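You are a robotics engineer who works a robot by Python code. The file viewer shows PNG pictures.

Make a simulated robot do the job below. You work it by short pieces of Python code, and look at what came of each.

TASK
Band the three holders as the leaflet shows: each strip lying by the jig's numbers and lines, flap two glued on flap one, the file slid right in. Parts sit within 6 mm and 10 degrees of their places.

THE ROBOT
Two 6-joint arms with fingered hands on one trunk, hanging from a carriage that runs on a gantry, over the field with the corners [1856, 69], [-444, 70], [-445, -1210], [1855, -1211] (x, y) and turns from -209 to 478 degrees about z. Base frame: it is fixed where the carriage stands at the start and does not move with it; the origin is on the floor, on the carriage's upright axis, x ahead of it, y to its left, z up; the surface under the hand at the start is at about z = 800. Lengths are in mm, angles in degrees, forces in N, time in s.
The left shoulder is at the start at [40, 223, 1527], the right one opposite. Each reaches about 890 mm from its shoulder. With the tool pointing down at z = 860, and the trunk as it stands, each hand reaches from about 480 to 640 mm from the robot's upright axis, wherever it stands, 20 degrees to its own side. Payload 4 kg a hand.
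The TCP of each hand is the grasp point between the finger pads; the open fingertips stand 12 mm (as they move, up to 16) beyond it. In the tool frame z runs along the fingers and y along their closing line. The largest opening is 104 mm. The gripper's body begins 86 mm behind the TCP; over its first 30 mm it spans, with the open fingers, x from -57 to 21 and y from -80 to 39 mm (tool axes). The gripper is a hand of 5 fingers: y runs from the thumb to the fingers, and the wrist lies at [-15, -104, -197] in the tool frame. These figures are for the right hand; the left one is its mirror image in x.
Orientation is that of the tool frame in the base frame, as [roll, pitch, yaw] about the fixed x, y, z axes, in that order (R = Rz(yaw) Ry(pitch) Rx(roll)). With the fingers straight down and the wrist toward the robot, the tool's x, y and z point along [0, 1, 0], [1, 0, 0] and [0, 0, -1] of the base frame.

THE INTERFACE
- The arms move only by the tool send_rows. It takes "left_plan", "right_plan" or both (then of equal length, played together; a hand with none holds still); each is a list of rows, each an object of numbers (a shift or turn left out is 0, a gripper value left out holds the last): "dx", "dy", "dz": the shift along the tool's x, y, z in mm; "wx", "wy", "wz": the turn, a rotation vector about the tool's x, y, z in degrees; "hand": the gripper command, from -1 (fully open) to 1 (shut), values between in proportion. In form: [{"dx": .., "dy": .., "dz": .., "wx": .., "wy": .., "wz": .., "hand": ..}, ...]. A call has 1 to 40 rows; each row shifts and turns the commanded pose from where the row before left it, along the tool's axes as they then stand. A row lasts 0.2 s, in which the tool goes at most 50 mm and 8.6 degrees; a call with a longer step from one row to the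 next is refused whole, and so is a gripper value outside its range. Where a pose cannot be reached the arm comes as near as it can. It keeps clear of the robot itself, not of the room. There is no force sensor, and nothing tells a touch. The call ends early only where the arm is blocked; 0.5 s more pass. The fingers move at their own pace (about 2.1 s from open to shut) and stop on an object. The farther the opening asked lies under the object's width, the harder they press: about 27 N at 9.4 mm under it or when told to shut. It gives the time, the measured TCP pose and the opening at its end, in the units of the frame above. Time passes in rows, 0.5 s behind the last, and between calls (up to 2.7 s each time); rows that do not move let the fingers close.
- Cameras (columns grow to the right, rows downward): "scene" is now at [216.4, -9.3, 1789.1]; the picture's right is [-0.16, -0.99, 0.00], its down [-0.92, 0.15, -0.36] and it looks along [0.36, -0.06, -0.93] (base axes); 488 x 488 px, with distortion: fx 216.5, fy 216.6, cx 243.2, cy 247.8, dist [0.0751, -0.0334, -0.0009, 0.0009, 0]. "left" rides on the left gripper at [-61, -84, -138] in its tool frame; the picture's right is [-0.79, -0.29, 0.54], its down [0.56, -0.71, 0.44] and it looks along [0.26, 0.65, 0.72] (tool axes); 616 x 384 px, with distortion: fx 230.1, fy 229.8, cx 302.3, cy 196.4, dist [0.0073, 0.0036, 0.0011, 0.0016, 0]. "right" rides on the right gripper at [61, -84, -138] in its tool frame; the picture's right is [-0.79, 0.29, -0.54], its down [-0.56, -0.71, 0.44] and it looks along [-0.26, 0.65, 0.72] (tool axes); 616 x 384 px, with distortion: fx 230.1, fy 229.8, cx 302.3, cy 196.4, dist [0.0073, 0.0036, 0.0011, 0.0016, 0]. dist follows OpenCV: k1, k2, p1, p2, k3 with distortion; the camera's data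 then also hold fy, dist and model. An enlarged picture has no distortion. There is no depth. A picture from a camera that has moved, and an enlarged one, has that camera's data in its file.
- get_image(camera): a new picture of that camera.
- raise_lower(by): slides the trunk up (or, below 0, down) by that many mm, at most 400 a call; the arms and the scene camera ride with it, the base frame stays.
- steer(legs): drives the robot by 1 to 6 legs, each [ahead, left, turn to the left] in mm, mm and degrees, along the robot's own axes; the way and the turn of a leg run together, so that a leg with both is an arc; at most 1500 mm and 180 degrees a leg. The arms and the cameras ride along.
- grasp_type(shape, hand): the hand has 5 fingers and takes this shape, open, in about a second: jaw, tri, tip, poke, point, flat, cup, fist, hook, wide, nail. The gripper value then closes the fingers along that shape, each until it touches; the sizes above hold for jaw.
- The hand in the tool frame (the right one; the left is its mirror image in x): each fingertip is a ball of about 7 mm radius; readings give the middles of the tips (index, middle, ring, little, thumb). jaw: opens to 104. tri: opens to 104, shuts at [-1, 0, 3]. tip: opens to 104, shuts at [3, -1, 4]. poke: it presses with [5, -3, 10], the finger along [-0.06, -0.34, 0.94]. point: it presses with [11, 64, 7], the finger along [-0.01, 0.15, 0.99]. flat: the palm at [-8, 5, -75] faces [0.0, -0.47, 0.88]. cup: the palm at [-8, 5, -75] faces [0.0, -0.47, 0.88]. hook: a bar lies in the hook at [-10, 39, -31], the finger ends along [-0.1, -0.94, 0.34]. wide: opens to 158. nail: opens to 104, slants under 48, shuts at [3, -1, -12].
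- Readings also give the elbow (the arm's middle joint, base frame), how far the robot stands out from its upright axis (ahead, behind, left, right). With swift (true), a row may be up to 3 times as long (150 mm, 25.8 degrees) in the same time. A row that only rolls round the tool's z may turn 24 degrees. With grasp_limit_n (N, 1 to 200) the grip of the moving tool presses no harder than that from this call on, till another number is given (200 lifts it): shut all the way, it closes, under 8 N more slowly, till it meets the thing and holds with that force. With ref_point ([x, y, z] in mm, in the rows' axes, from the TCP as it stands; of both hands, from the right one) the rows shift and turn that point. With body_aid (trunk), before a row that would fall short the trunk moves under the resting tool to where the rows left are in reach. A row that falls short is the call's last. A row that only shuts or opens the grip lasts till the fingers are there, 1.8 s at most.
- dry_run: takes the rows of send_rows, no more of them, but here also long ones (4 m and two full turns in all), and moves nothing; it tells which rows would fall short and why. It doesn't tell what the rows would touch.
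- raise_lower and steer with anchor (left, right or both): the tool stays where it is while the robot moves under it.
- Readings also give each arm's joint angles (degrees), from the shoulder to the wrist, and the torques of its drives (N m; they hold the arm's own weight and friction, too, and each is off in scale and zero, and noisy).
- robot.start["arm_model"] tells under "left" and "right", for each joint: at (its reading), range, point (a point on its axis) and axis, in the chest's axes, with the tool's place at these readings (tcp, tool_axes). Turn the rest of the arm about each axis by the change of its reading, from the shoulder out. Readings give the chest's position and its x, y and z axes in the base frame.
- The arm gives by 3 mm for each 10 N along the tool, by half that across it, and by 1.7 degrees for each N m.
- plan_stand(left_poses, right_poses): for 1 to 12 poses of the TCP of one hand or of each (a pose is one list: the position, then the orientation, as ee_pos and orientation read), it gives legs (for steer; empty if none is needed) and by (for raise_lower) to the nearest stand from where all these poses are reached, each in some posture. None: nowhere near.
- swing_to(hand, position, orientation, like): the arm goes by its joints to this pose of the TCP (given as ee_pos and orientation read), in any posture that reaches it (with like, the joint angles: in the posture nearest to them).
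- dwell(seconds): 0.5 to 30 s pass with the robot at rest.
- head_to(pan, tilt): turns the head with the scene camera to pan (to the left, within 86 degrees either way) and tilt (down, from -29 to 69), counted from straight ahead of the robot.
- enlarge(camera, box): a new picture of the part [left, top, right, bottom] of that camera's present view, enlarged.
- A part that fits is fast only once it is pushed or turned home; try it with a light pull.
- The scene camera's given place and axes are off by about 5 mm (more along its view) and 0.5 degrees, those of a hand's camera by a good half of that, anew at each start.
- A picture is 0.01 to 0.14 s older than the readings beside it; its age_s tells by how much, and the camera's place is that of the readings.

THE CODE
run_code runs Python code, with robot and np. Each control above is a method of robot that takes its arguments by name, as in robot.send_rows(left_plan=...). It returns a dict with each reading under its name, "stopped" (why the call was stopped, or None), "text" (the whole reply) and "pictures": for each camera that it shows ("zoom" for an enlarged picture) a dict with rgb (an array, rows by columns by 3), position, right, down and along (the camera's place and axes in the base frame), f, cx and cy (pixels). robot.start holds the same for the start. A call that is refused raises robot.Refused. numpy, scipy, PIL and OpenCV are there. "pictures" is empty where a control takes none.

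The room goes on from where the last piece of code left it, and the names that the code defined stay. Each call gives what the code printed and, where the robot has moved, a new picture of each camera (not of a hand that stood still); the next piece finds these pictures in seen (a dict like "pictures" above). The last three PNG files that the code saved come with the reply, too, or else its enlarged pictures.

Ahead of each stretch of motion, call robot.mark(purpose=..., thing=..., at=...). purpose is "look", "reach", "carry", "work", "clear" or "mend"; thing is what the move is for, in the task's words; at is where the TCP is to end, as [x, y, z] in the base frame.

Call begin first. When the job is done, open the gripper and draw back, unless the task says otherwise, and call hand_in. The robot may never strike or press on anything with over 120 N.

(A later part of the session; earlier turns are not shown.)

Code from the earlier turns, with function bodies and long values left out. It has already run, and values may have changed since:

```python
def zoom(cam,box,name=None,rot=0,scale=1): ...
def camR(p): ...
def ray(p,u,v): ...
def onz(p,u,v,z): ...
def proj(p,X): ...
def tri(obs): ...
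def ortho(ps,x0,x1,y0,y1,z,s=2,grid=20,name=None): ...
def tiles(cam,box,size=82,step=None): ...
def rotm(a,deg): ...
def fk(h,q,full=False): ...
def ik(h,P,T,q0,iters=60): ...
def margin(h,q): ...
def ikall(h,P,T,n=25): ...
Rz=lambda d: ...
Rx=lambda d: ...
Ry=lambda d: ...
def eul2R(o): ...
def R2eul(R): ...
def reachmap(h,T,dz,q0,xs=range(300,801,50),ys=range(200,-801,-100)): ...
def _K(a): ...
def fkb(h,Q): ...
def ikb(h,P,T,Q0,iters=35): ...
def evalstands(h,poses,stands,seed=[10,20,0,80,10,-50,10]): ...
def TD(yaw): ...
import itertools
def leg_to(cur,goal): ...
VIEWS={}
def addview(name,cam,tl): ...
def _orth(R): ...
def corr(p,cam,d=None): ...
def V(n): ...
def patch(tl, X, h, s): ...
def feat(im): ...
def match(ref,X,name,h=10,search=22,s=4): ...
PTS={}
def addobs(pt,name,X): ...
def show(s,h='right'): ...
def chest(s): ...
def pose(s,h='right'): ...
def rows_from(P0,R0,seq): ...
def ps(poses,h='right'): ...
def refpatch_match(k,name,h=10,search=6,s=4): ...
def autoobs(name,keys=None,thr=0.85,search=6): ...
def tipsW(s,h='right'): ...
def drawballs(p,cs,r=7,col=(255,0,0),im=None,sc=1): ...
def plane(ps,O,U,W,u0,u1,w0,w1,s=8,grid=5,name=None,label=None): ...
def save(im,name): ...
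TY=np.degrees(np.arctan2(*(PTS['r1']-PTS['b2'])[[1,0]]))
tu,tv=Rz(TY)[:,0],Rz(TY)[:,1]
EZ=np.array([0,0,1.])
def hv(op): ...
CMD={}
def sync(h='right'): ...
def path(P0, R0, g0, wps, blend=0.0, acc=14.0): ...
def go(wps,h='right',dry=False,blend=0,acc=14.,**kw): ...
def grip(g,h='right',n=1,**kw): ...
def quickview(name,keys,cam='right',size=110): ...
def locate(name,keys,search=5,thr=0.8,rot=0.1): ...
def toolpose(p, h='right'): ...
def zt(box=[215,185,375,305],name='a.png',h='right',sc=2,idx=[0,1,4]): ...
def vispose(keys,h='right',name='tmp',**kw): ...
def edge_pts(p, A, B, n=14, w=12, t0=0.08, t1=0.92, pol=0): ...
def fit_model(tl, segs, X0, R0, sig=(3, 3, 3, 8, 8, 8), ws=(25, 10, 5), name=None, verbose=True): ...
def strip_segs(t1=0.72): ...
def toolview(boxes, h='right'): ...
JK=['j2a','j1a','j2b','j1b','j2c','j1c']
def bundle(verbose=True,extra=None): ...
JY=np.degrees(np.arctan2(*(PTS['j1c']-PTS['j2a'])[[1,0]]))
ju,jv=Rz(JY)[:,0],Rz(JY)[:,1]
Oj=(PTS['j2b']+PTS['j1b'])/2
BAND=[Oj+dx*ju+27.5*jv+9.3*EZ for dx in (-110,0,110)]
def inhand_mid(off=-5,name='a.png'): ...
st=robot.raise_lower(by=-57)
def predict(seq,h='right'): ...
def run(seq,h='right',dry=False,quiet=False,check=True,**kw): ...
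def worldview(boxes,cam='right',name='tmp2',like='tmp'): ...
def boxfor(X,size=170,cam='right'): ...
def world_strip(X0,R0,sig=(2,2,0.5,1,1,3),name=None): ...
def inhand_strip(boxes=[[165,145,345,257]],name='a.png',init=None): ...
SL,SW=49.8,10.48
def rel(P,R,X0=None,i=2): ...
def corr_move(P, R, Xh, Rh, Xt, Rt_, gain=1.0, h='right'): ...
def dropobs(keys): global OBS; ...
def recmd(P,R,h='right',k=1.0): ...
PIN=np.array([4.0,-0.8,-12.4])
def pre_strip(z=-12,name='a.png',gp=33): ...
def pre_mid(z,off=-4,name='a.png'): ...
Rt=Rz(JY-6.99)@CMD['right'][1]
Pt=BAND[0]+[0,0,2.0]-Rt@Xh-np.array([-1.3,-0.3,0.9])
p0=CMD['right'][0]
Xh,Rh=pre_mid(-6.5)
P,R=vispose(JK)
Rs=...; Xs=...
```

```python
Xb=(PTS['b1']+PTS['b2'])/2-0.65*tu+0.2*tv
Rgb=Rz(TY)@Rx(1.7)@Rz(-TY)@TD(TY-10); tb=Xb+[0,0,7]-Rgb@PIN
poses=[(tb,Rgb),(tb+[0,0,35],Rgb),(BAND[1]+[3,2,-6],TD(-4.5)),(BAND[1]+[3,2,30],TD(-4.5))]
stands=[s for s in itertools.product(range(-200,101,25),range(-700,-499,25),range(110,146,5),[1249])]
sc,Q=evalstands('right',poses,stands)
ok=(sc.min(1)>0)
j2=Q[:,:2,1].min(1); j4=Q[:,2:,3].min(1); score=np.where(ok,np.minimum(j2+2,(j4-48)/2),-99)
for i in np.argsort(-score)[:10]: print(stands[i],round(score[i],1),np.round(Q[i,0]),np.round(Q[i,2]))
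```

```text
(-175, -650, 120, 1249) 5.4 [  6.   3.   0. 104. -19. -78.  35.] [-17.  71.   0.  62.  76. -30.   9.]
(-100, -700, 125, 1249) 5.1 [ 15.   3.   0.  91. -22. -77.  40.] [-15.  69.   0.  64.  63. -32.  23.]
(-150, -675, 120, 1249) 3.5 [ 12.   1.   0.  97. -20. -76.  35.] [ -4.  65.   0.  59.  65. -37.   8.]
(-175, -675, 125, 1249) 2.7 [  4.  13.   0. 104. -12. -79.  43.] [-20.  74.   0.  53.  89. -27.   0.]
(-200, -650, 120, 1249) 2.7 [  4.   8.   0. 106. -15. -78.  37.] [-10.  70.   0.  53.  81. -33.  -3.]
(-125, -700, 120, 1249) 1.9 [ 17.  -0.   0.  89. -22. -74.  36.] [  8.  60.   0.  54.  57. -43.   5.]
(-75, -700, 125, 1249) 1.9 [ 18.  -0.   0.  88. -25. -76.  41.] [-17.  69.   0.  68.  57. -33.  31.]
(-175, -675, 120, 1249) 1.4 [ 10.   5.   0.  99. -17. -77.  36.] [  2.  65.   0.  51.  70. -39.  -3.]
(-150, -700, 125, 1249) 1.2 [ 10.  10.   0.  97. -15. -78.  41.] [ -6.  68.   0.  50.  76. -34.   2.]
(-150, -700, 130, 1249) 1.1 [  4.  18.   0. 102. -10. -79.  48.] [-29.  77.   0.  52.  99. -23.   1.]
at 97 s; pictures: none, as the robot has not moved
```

```python
def base(): return np.array(st['robot x, y, heading'],float)
def prepose(goal,P,R,dz=0):
    b=base(); Rd=Rz(b[2]-goal[2]); return Rd@(np.array(P)-[goal[0],goal[1],0])+[b[0],b[1],-dz], Rd@R
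def drive(goal,h='right',**kw):
    global st
    b0=base(); st=robot.steer(legs=[leg_to(b0,goal)],**kw); print('base',base(),st['stopped'])
    for hh in ['left','right']: sync(hh)
goal=(-110,-695,124)
Pp,Rp=prepose(goal,tb+[0,0,36],Rgb); print(Pp)
robot.mark(purpose='reach',thing='blue strip',at=tb.tolist())
go([dict(p=CMD['right'][0]+[-40,-25,14]),dict(p=Pp,R=Rp,g=hv(25))],blend=20,quiet=True)
drive(goal); show(st)
```

```text
[ 75.24 -23.88 851.47]
base [-112.6 -692.5  124.2] None
stopped: None | t 100.9 | pos [-123.2, -41.0, 852.9] ori [178.8, 0.0, 174.3] open 26.5 nail
   q [16.9, 2.4, 0.0, 96.8, -21.1, -83.1, 36.4] chest [-110.3, -692.3, 1247.7] tips [[7.9, 19.4, -12.0], [-10.4, -3.6, -46.4], [-26.3, -7.5, -55.2], [-41.9, -10.3, -62.4], [0.0, -20.5, -13.5]]
at 101 s; pictures: scene, right, left
```

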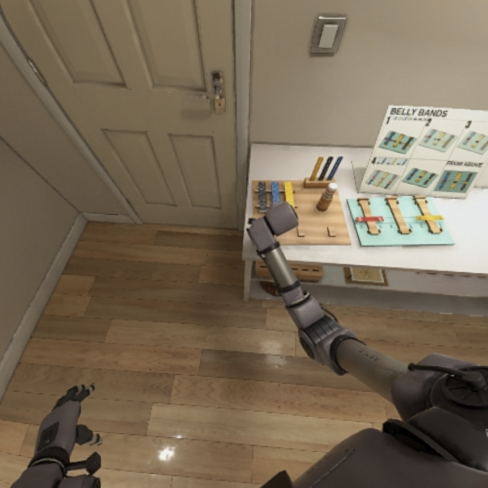

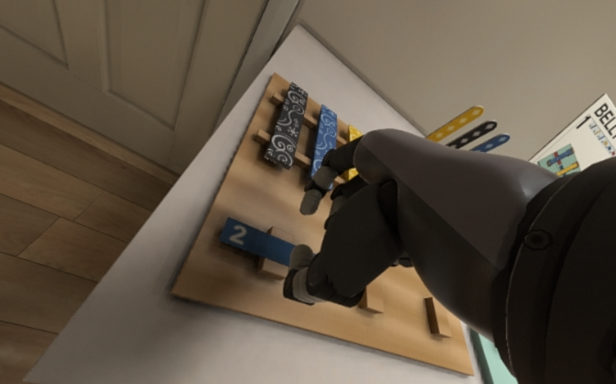

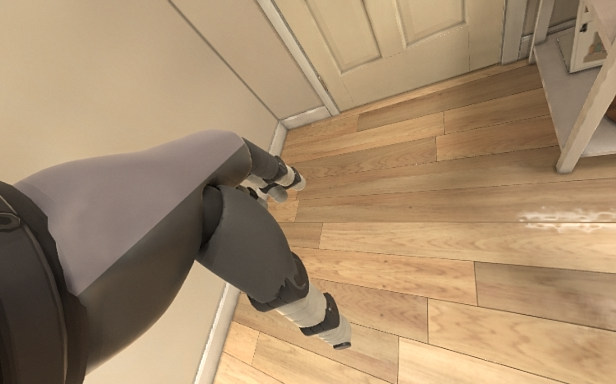

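```python
KEYS=['b2','hk_c','hb_c','hk_s','hb_s']
P,R=vispose(KEYS); recmd(P,R)
go([dict(p=tb+[0,0,7],R=Rgb,v=10)],quiet=True)
Xh,Rh=pre_mid(st['right_ee_pos'][2]-821.0,off=0); show(st)
```

```text
vis [-123.49  -40.39  850.49] [178.68  -0.24 174.26] n 3 rms 0.02 read [-125.32  -41.57  850.31] vis-cmd [-0.29  0.61 -2.41]
fit [ 3.52 -0.72  2.2 ] eul [179.16  -0.91 169.76] n 30 median err 0.05 inl 1.00
pinch in strip frame [-0.72 -0.21 14.59] [0.86 0.91 4.39]
stopped: None | t 101.9 | pos [-121.2, -44.5, 823.4] ori [178.3, 0.0, 174.4] open 26.5 nail
   q [14.4, 2.3, 0.0, 94.5, -21.7, -78.4, 38.2] chest [-110.3, -692.3, 1247.7] tips [[7.9, 19.4, -12.0], [-10.4, -3.6, -46.4], [-26.3, -7.5, -55.2], [-41.9, -10.3, -62.4], [0.0, -20.5, -13.5]]
at 102 s; pictures: scene, right, a.png
```

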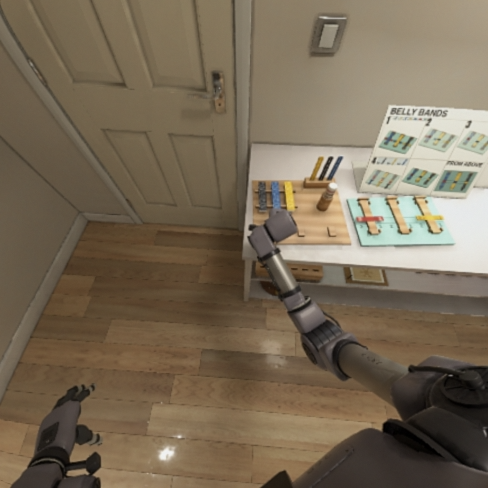

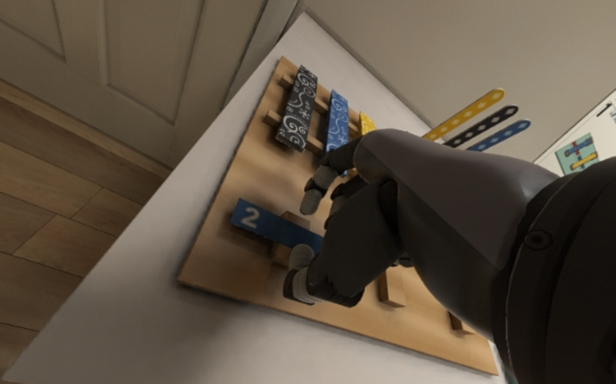

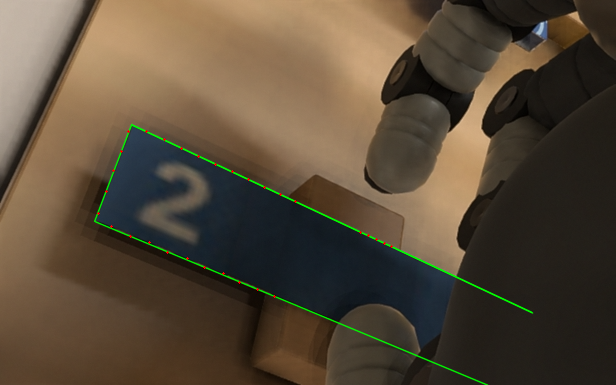

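```python
go([dict(p=CMD['right'][0]+0.4*tv+[0,0,-9.3],v=3.5)],quiet=True)
print(st['right_joint torques'],st['right_fingertips']); Xh,Rh=pre_mid(-5.8,off=0,name=None)
h_=((PIN-Xh)@Rh)[2]
if h_>7.0:
    go([dict(p=CMD['right'][0]+[0,0,-(h_-5.8)],v=3)],quiet=True); print(st['right_joint torques']); Xh,Rh=pre_mid(-5.8,off=0,name=None)
grip(1.0,n=3,grasp_limit_n=5)
if st['right_opening']>9:
    robot.mark(purpose='carry',thing='blue strip',at=BAND[1].tolist())
    run([(CMD['right'][0]+[0,0,9],CMD['right'][1],1.0)])
Xh,Rh=pre_mid(-6.5,off=0)
```

```text
[10.4, 1.67, 0.05, 5.95, -1.2, 0.49, 0.2] [[7.9, 19.4, -12.0], [-10.4, -3.6, -46.4], [-26.3, -7.5, -55.2], [-41.9, -10.3, -62.4], [0.0, -20.5, -13.5]]
fit [ 3.43 -1.04 -6.  ] eul [179.35  -1.02 169.69] n 30 median err 0.04 inl 1.00
pinch in strip frame [-0.63  0.26  6.39] [1.05 1.01 4.46]
stopped: None | t 104.5 | pos [-120.9, -42.0, 815.8] ori [178.4, -0.1, 174.4] open 0.0 nail
   q [14.2, 2.3, 0.0, 93.1, -21.8, -77.0, 38.8] chest [-110.3, -692.2, 1247.6] tips [[5.9, 1.0, -11.9], [-10.4, -3.6, -46.4], [-25.8, -7.4, -56.0], [-41.9, -10.3, -62.4], [-0.6, -9.4, -13.9]]
   rows 3 meas-cmd [0.15 0.15 2.63] rot [-0.09 -0.19  0.27]
fit [20.29  2.95 -6.77] eul [178.71  -0.93 166.39] n 23 median err 0.14 inl 0.78
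pinch in strip frame [14.86 -7.61  5.7 ] [0.41 0.82 7.76]
at 104 s; pictures: scene, right, a.png
```

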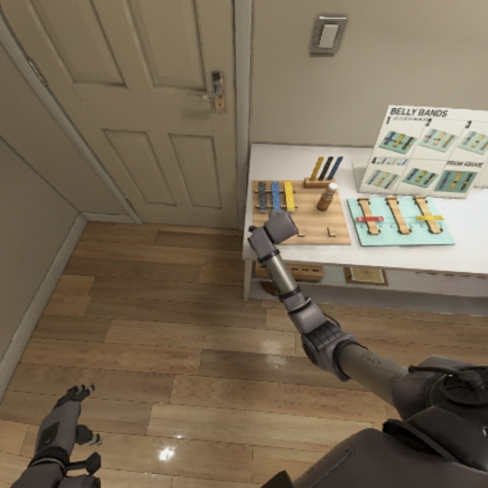

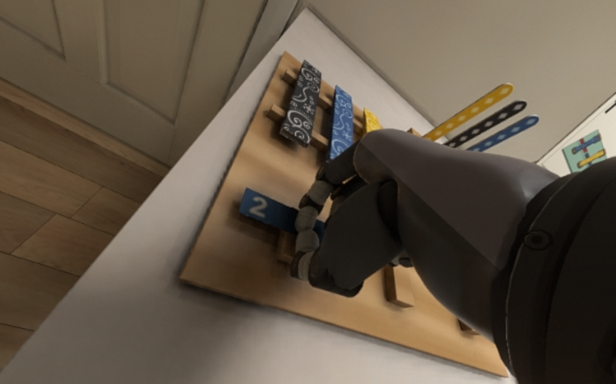

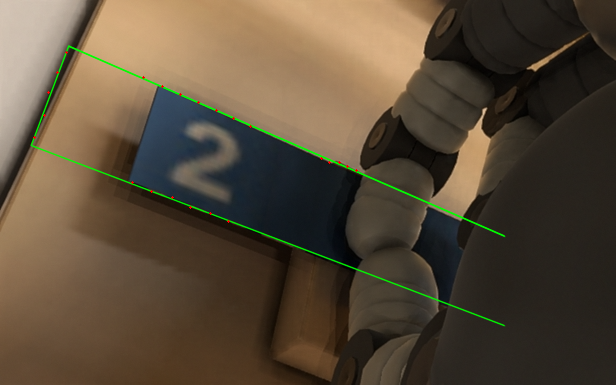

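```python
print(st['right_joint torques'])
robot.mark(purpose='mend',thing='blue strip',at=(tb+8*tv).tolist())
go([dict(p=CMD['right'][0]+[0,0,7],v=4)],quiet=True)
grip(hv(25))
P,R=vispose(KEYS)
plane(worldview([boxfor(Xb,150)]),Xb,tu,tv,-65,40,-30,40,s=9,name='a.png');
```

```text
[10.43, 1.26, 0.53, 5.65, -1.25, 0.53, 0.23]
stopped: None | t 106.4 | pos [-119.0, -42.0, 821.8] ori [178.4, 0.0, 174.4] open 23.9 nail
   q [14.3, 2.6, 0.0, 94.0, -21.5, -77.9, 38.5] chest [-110.3, -692.3, 1247.7] tips [[7.8, 18.9, -12.3], [-10.5, -4.4, -46.4], [-25.4, -6.5, -56.0], [-42.4, -10.4, -62.6], [0.2, -20.5, -12.3]]
   rows 1 meas-cmd [2.05 0.15 1.63] rot [-0.1  -0.29  0.27]
vis [-120.27  -42.98  820.4 ] [178.32  -0.12 174.17] n 3 rms 0.02 read [-120.31  -43.39  820.42] vis-cmd [ 0.78 -0.83  0.24]
at 106 s; pictures: scene, right, a.png
```

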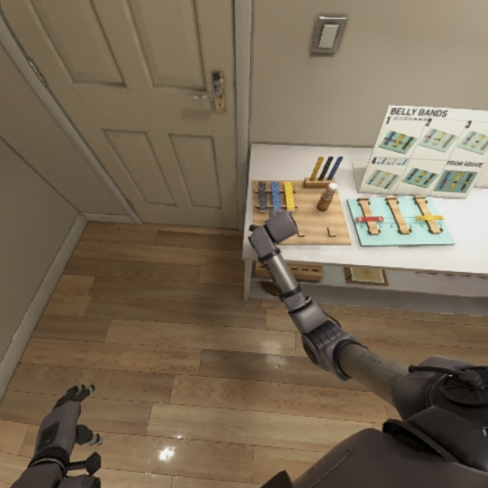

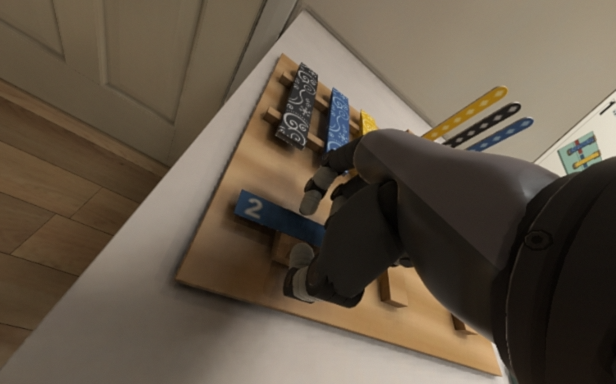

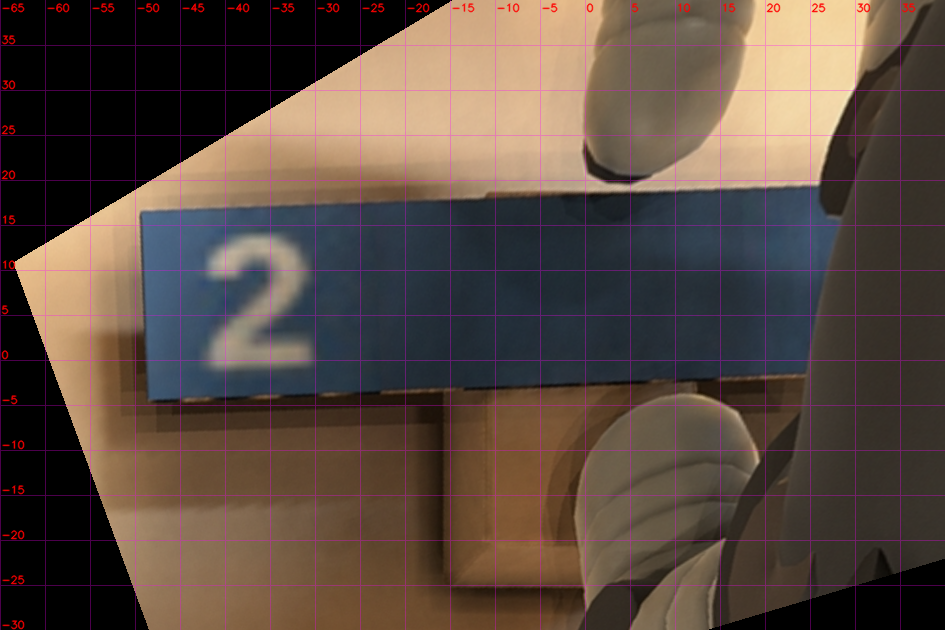

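```python
recmd(P,R)
Xs=Xb+0.8*tu+7.9*tv; sy=TY+2.2
Rg=Rz(sy)@Rx(0.4)@Rz(-sy)@TD(sy-10); tgt=Xs-1*tu+0.7*tv+[0,0,4.9]-Rg@PIN
go([dict(p=tgt+[0,0,7],R=Rg,v=5),dict(p=tgt,v=3)],blend=2)
print(st['right_joint torques']); Xh,Rh=pre_mid(-6.5,off=0)
zt([255,195,358,260],'b.png',idx=[]);
```

```text
stopped: None | t 107.8 | pos [-122.8, -33.8, 815.3] ori [179.5, 0.0, 176.5] open 24.4 nail
   q [15.9, 3.6, 0.0, 91.3, -18.9, -77.1, 36.8] chest [-110.3, -692.2, 1247.7] tips [[7.8, 18.9, -12.3], [-10.5, -4.4, -46.4], [-25.4, -6.5, -56.0], [-42.4, -10.4, -62.6], [0.2, -20.5, -12.3]]
   rows 5 meas-cmd [-0.96  0.31  1.94] rot [ 0.1  -0.08  0.18]
[10.69, 1.25, 0.2, 5.33, -1.15, 0.55, 0.2]
fit [ 1.79 -2.42 -6.78] eul [-179.88   -0.8   169.44] n 30 median err 0.05 inl 1.00
pinch in strip frame [-1.95  2.01  5.59] [0.52 0.8  6.89]
at 108 s; pictures: scene, right, a.png, b.png
```

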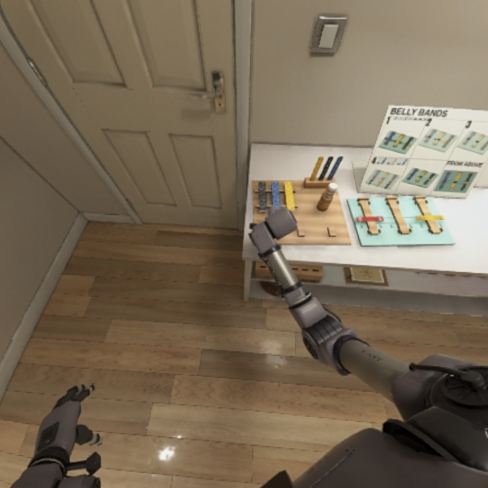

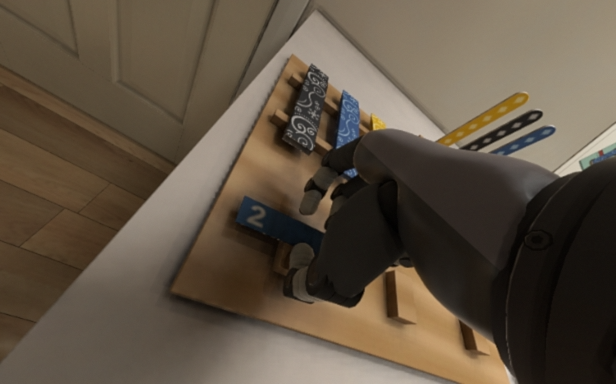

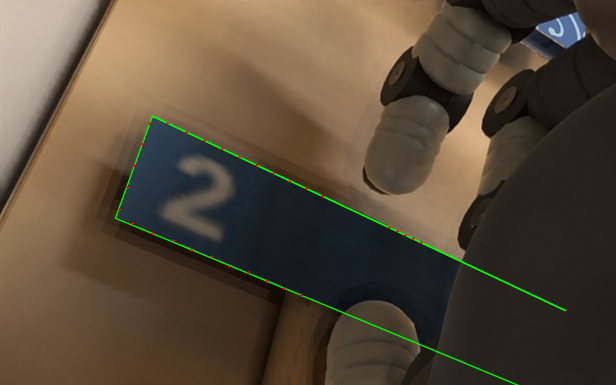

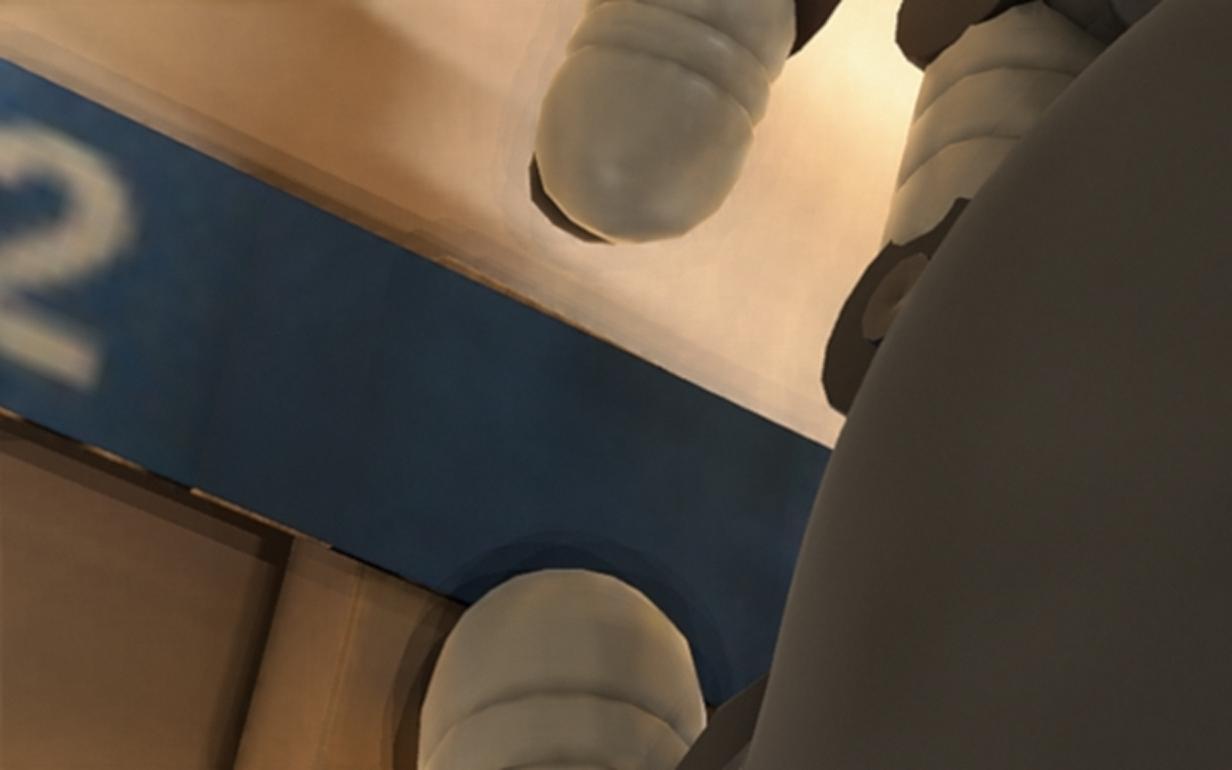

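```python
grip(1.0,n=3,grasp_limit_n=5)
Xh,Rh=pre_mid(-6.7,off=0)
zt([255,195,358,260],'b.png',idx=[]);
```

```text
stopped: None | t 109.4 | pos [-123.0, -34.1, 814.8] ori [179.5, 0.0, 176.5] open 14.8 nail
   q [15.9, 3.6, 0.0, 91.3, -18.9, -77.0, 36.8] chest [-110.3, -692.3, 1247.7] tips [[7.5, 13.0, -11.5], [-10.2, -3.7, -55.4], [-25.2, -7.3, -61.5], [-41.8, -10.4, -67.2], [0.3, -16.3, -12.5]]
   rows 3 meas-cmd [-1.16  0.01  1.44] rot [ 0.1  -0.08  0.18]
fit [ 1.55 -1.65 -7.05] eul [-179.53   -1.12  170.67] n 30 median err 0.04 inl 1.00
pinch in strip frame [-2.39  1.28  5.29] [0.87 1.13 5.66]
at 109 s; pictures: scene, right, a.png, b.png
```

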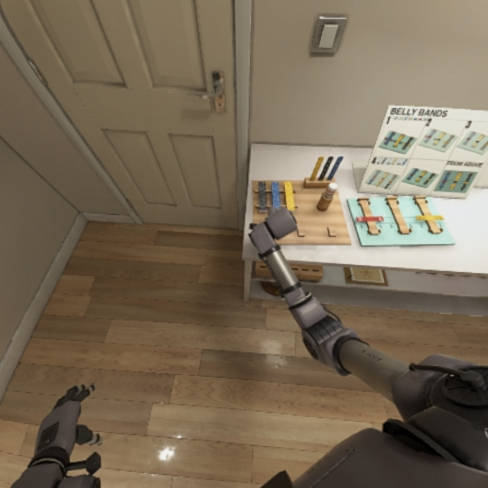

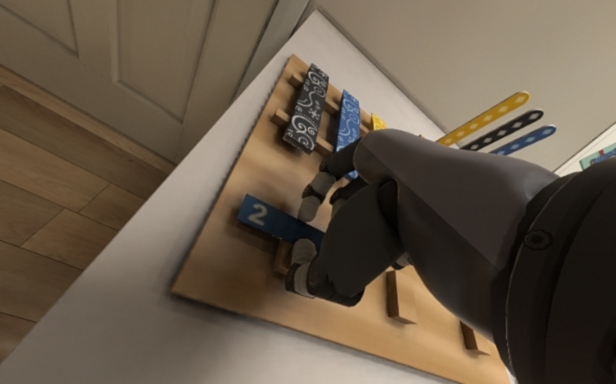

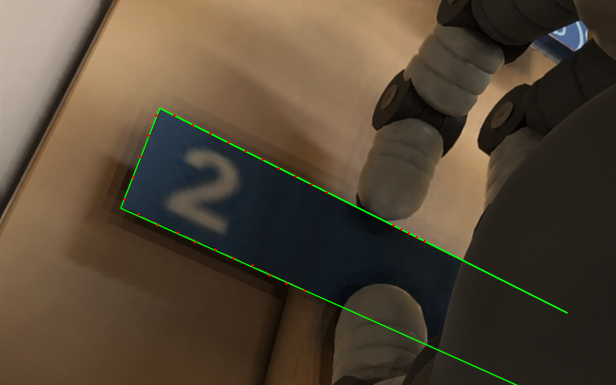

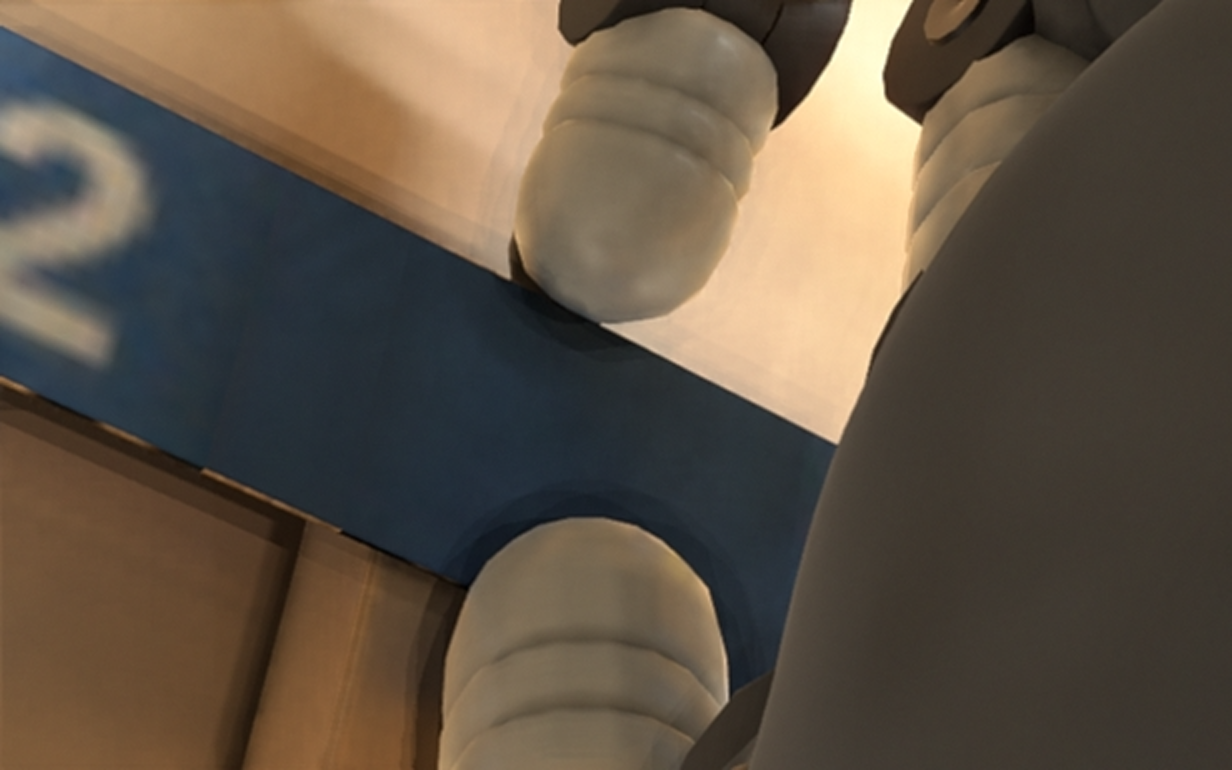

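```python
robot.mark(purpose='carry',thing='blue strip',at=BAND[1].tolist())
run([(CMD['right'][0]+[0,0,9],CMD['right'][1],1.0)])
Xh,Rh=pre_mid(-6.7,off=0)
t_=(PIN-Xh)@Rh
if 11<st['right_opening']<17 and abs(t_[1])<4:
    Rt=Rz(JY-R2eul(CMD['right'][1]@Rh)[2])@CMD['right'][1]; Pt=BAND[1]+[0,0,2.5]-Rt@Xh-np.array([0,0.5,1.0]); print(Pt)
    p0=CMD['right'][0]
    go([dict(p=p0+[25,0,14],v=45),dict(p=[170,-12,843],v=45),dict(p=Pt+[-22,-5,20],R=Rt,v=45),dict(p=Pt,v=12)],blend=30,acc=14)
    P,R=vispose(JK); Xh,Rh=pre_mid(-6.7,off=0); print(rel(P,R,i=1))
```

```text
stopped: None | t 110.0 | pos [-122.5, -32.5, 823.9] ori [179.5, 0.0, 176.5] open 14.7 nail
   q [16.4, 3.7, 0.0, 92.3, -18.7, -78.4, 36.3] chest [-110.3, -692.1, 1247.6] tips [[7.5, 13.0, -11.5], [-10.0, -2.9, -57.3], [-25.9, -6.3, -63.5], [-41.8, -8.1, -69.2], [0.3, -16.3, -12.5]]
   rows 1 meas-cmd [-0.66  1.61  1.54] rot [ 0.1  -0.08  0.18]
fit [ 1.42 -1.33 -6.66] eul [179.44  -0.13 171.36] n 30 median err 0.01 inl 0.97
pinch in strip frame [-2.49  0.86  5.74] [-0.16  0.14  4.96]
[363.07  45.91 817.11]
Traceback (most recent call last):
  File "code81", line 9, in <module>
    go([dict(p=p0+[25,0,14],v=45),dict(p=[170,-12,843],v=45),dict(p=Pt+[-22,-5,20],R=Rt,v=45),dict(p=Pt,v=12)],blend=30,acc=14)
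    ~~^^^^^^^^^^^^^^^^^^^^^^^^^^^^^^^^^^^^^^^^^^^^^^^^^^^^^^^^^^^^^^^^^^^^^^^^^^^^^^^^^^^^^^^^^^^^^^^^^^^^^^^^^^^^^^^^^^^^^^^^^
  File "code26", line 45, in go
    return run(path(*CMD[h],GRIP[h],wps,blend,acc),h,dry,**kw)
  File "code51", line 12, in run
    if not dry and (Q[:,3].min()<41 or Q[:,7].max()>1): raise RuntimeError('reach: min %s max %s'%(np.round(Q.min(0)),np.round(Q.max(0))))
                                                        ^^^^^^^^^^^^^^^^^^^^^^^^^^^^^^^^^^^^^^^^^^^^^^^^^^^^^^^^^^^^^^^^^^^^^^^^^^^^^^^^^^
RuntimeError: reach: min [-66.   6.   0.  67. -16. -82.  23.   0.] max [ 15. 107.   0. 106. 118.   8.  99.  75.]
at 110 s; pictures: scene, right, a.png
```

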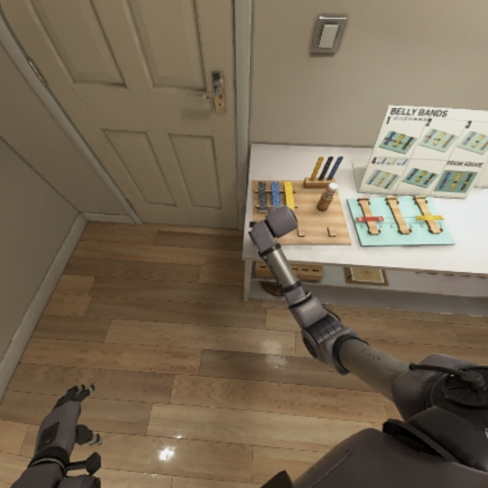

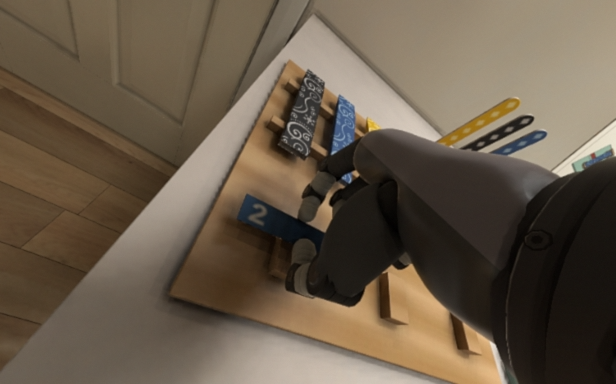

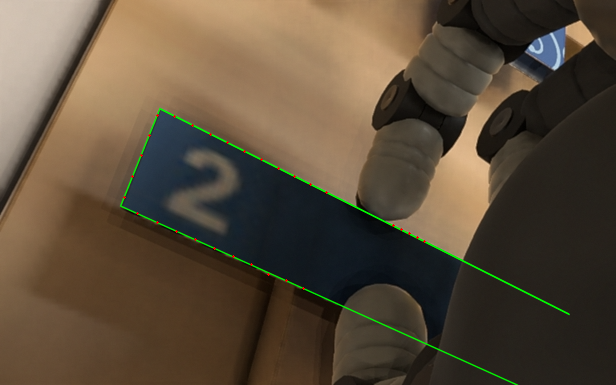

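```python
for nm,wps in [('a',[dict(p=p0+[25,5,10],v=45),dict(p=[120,5,834],v=45),dict(p=[230,50,832],v=45),dict(p=Pt+[-22,4,13],R=Rt,v=45),dict(p=Pt,v=12)])]:
    seq=path(*CMD['right'],1.0,wps,30,14); Q=predict(seq)
    for s_,q in zip(seq,Q): print(np.round(s_[0]),np.round(q))
```

```text
[-108.  -31.  828.] [ 15.   6.   0.  94. -16. -80.  36.   0.]
[-81. -27. 832.] [ 14.  11.   0.  97. -12. -80.  37.   0.]
[-40. -20. 833.] [ 10.  18.   0.  99.  -5. -80.  39.   0.]
[  4. -13. 833.] [  6.  27.   0. 101.   3. -78.  42.   0.]
[ 48.  -6. 833.] [  1.  36.   0. 101.  10. -74.  46.   0.]
[ 92.   1. 834.] [ -4.  45.   0. 101.  17. -68.  50.   0.]
[135.  11. 834.] [ -9.  54.   0.  98.  24. -60.  53.   0.]
[176.  28. 833.] [-12.  59.   0.  93.  30. -53.  52.   0.]
[217.  44. 832.] [-12.  63.   0.  86.  36. -47.  48.   0.]
[260.  50. 831.] [-16.  67.   0.  81.  43. -40.  44.   0.]
[301.  50. 831.] [-20.  71.   0.  76.  51. -34.  40.   0.]
[330.  50. 830.] [-21.  73.   0.  72.  58. -31.  34.   0.]
[344.  49. 827.] [-20.  72.   0.  70.  62. -30.  29.   0.]
[354.  48. 822.] [-19.  72.   0.  67.  64. -30.  25.   0.]
[363.  46. 817.] [-18.  71.   0.  65.  66. -30.  21.   0.]
at 110 s; pictures: none, as the robot has not moved
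```

```python
r=go(wps,dry=True,blend=30)
if 'every row is in reach' in r['text']:
    go(wps,blend=30)
    P,R=vispose(JK); Xh,Rh=pre_mid(-6.7,off=0); print(rel(P,R,i=1))
```

```text
q min [-21.   6.   0.  65. -16. -80.  21.   0.] max [ 15.  73.   0. 101.  66. -30.  53.   0.]
15 rows; every row is in reach
right fingertips at the last pose, as now bent (base frame): [[356.0, 60.0, 830.0], [372.0, 43.0, 875.0], [389.0, 39.0, 882.0], [404.0, 36.0, 887.0], [361.0, 29.0, 831.0]]
stopped: None | t 113.4 | pos [362.6, 47.7, 818.3] ori [179.7, -0.2, 177.0] open 14.6 nail
   q [-16.5, 70.4, 0.0, 64.8, 66.3, -30.7, 20.3] chest [-110.3, -692.3, 1247.7] tips [[7.5, 13.0, -11.5], [-10.0, -2.4, -57.1], [-25.9, -6.3, -63.5], [-41.8, -8.1, -69.2], [0.3, -16.3, -12.5]]
   rows 15 meas-cmd [-0.47  1.79  1.19] rot [-0.09  0.14  0.21]
vis [362.27  46.99 817.04] [179.66  -0.29 177.02] n 5 rms 0.06 read [362.34  47.97 817.12] vis-cmd [-0.8   1.08 -0.07]
fit [ 1.26 -1.81 -6.94] eul [179.66  -0.9  171.38] n 30 median err 0.06 inl 1.00
pinch in strip frame [-2.64  1.38  5.43] [0.06 0.91 5.42]
(array([-0.63,  0.16,  1.71]), array([0.03, 1.13, 0.21]))
at 113 s; pictures: scene, right, a.png
```

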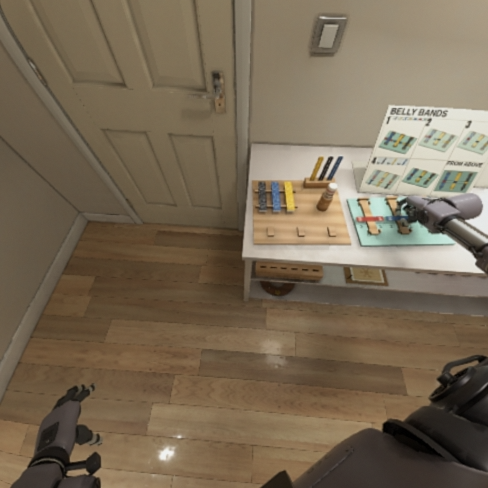

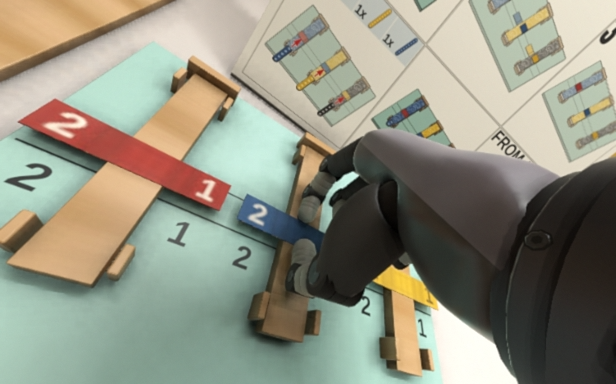

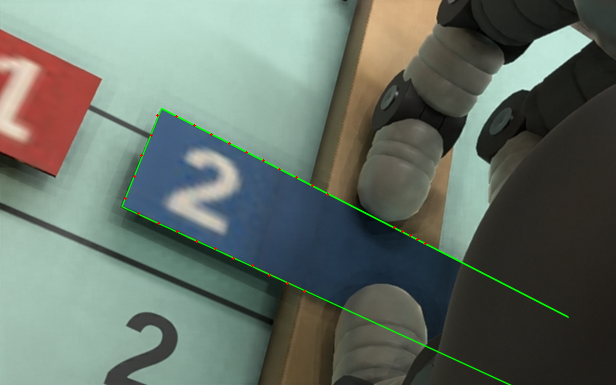

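```python
go([dict(p=CMD['right'][0]+0.5*ju-0.2*jv+[0,0,-2.0],v=3)],quiet=True)
robot.mark(purpose='clear',thing='blue strip',at=(CMD['right'][0]+[0,0,22]).tolist())
run([(*CMD['right'],hv(o)) for o in [20,26]],quiet=True)
go([dict(p=CMD['right'][0]+[0,4,20],v=10)])
P,R=vispose(JK)
Xs,Rs=fit_model(worldview([boxfor(BAND[1],150)]),[((-SL,SW,0),(SL,SW,0),0.03,0.6),((-SL,-SW,0),(SL,-SW,0),0.03,0.4),((-SL,-SW,0),(-SL,SW,0))],BAND[1],Rz(JY),sig=(2,2,0.3,0.5,0.5,3),ws=(15,8,5)); print(Rz(JY).T@(Xs-BAND[1]),R2eul(Rz(JY).T@Rs))
addview('R12','right',tiles('right',[0,30,450,384],size=150)); VIEWS['R12']['d']=VIEWS['tmp']['d']
plane(V('R12'),Oj+9.3*EZ,ju,jv,-170,170,-50,140,s=3.8,grid=10,name='a.png');
plane(V('R12'),BAND[0],ju,jv,-55,55,-16,16,s=11,grid=0,name='b.png');
```

```text
stopped: None | t 116.8 | pos [363.0, 51.5, 835.6] ori [179.7, -0.1, 177.0] open 25.6 nail
   q [-19.8, 74.1, 0.0, 66.6, 68.8, -29.7, 22.7] chest [-110.3, -692.3, 1247.6] tips [[8.2, 18.8, -11.7], [-10.3, -4.3, -47.1], [-26.0, -7.0, -55.9], [-41.5, -10.0, -62.1], [0.6, -21.4, -13.0]]
   rows 3 meas-cmd [-0.59  1.75  0.49] rot [-0.09  0.04  0.21]
vis [363.37  51.75 835.3 ] [179.77  -0.2  177.01] n 4 rms 0.04 read [362.46  50.34 834.79] vis-cmd [-0.22  2.    0.19]
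fit [361.32  46.57 822.49] eul [1.09 0.47 5.71] n 35 median err 0.06 inl 1.00
[-0.13  1.47  0.23] [1.09 0.47 0.27]
at 117 s; pictures: scene, right, a.png, b.png
```

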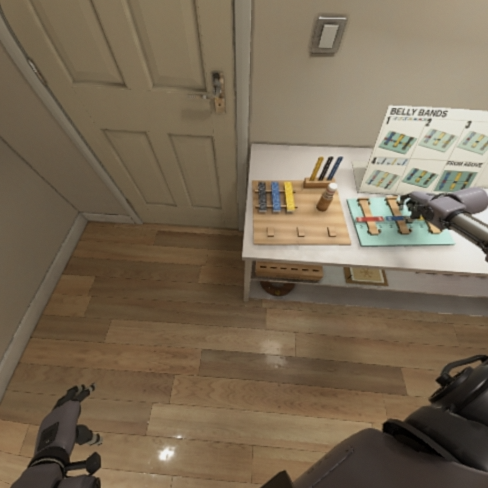

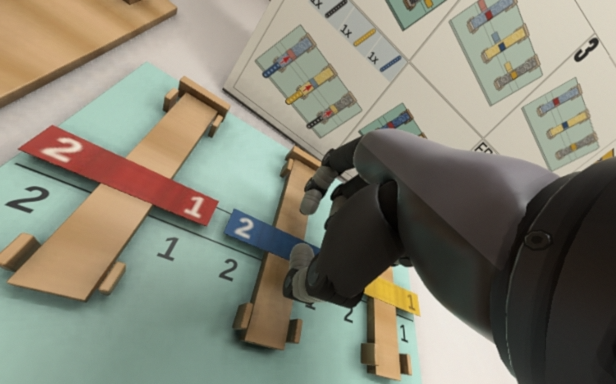

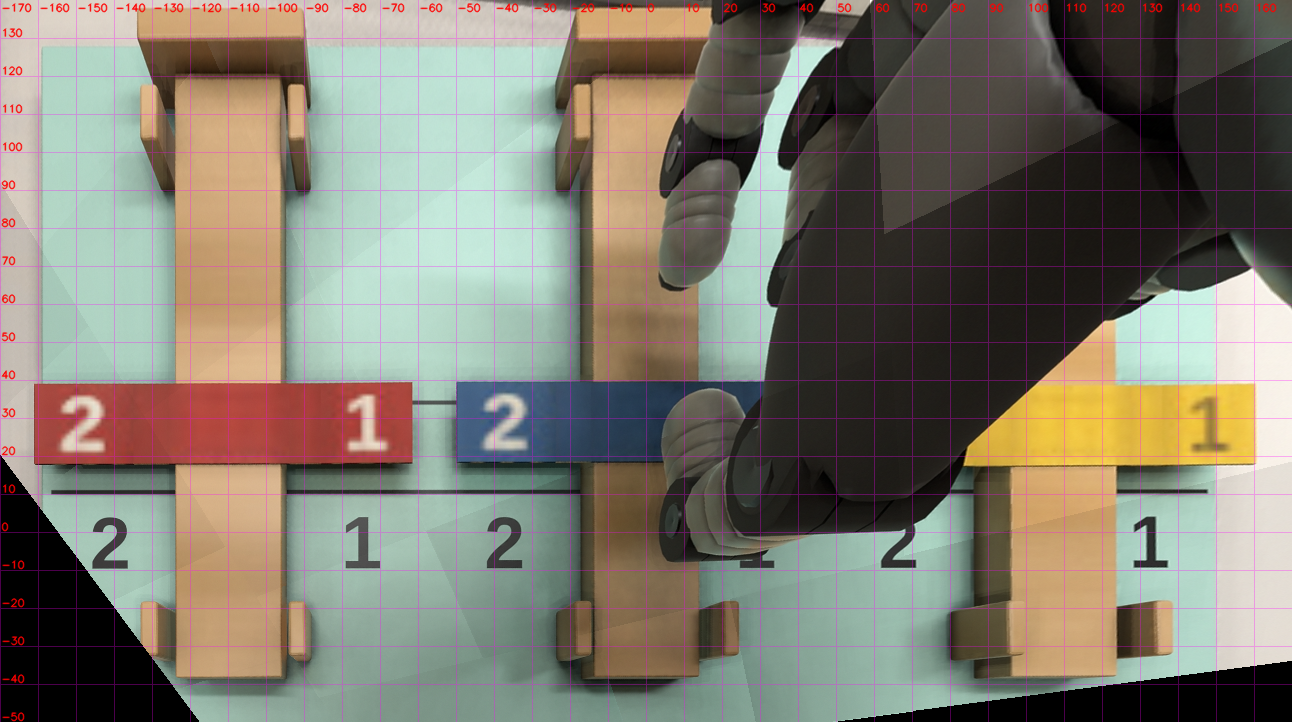

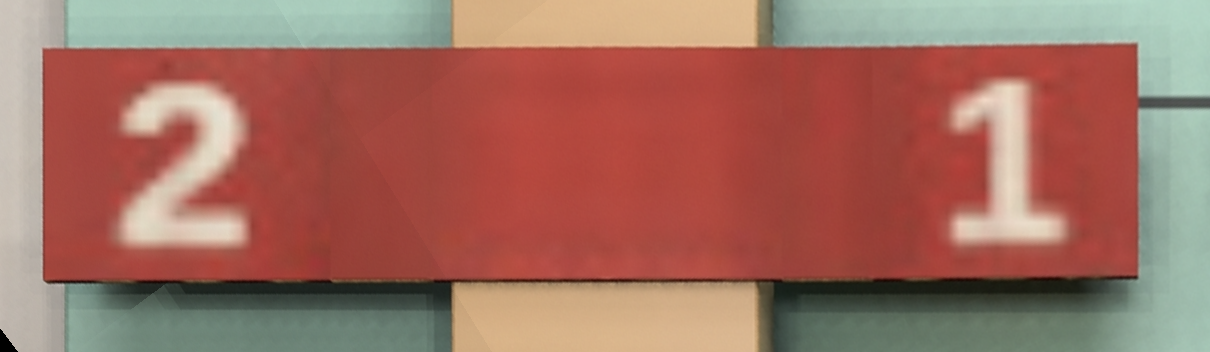

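```python
Oh=PTS['hb_s'].copy()
plane(V('R3'),Oh,tu,tv,-95,75,-65,115,s=6,grid=5,name='a.png');
save(np.vstack([plane(V(n),Oh-53.2*tv,tu,EZ,-85,60,-22,6,s=8,grid=5,label=n) for n in ['R4','R3','R2']]),'b.png')
save(np.vstack([plane(V(n),Oj-110*ju+dy*jv,ju,EZ,-30,30,-3,25,s=14,grid=2,label=n+str(dy)) for n,dy in [('R12',-33),('R12',-38),('R12',121)]]),'c.png')
```

```text
at 117 s; pictures: a.png, b.png, c.png
```

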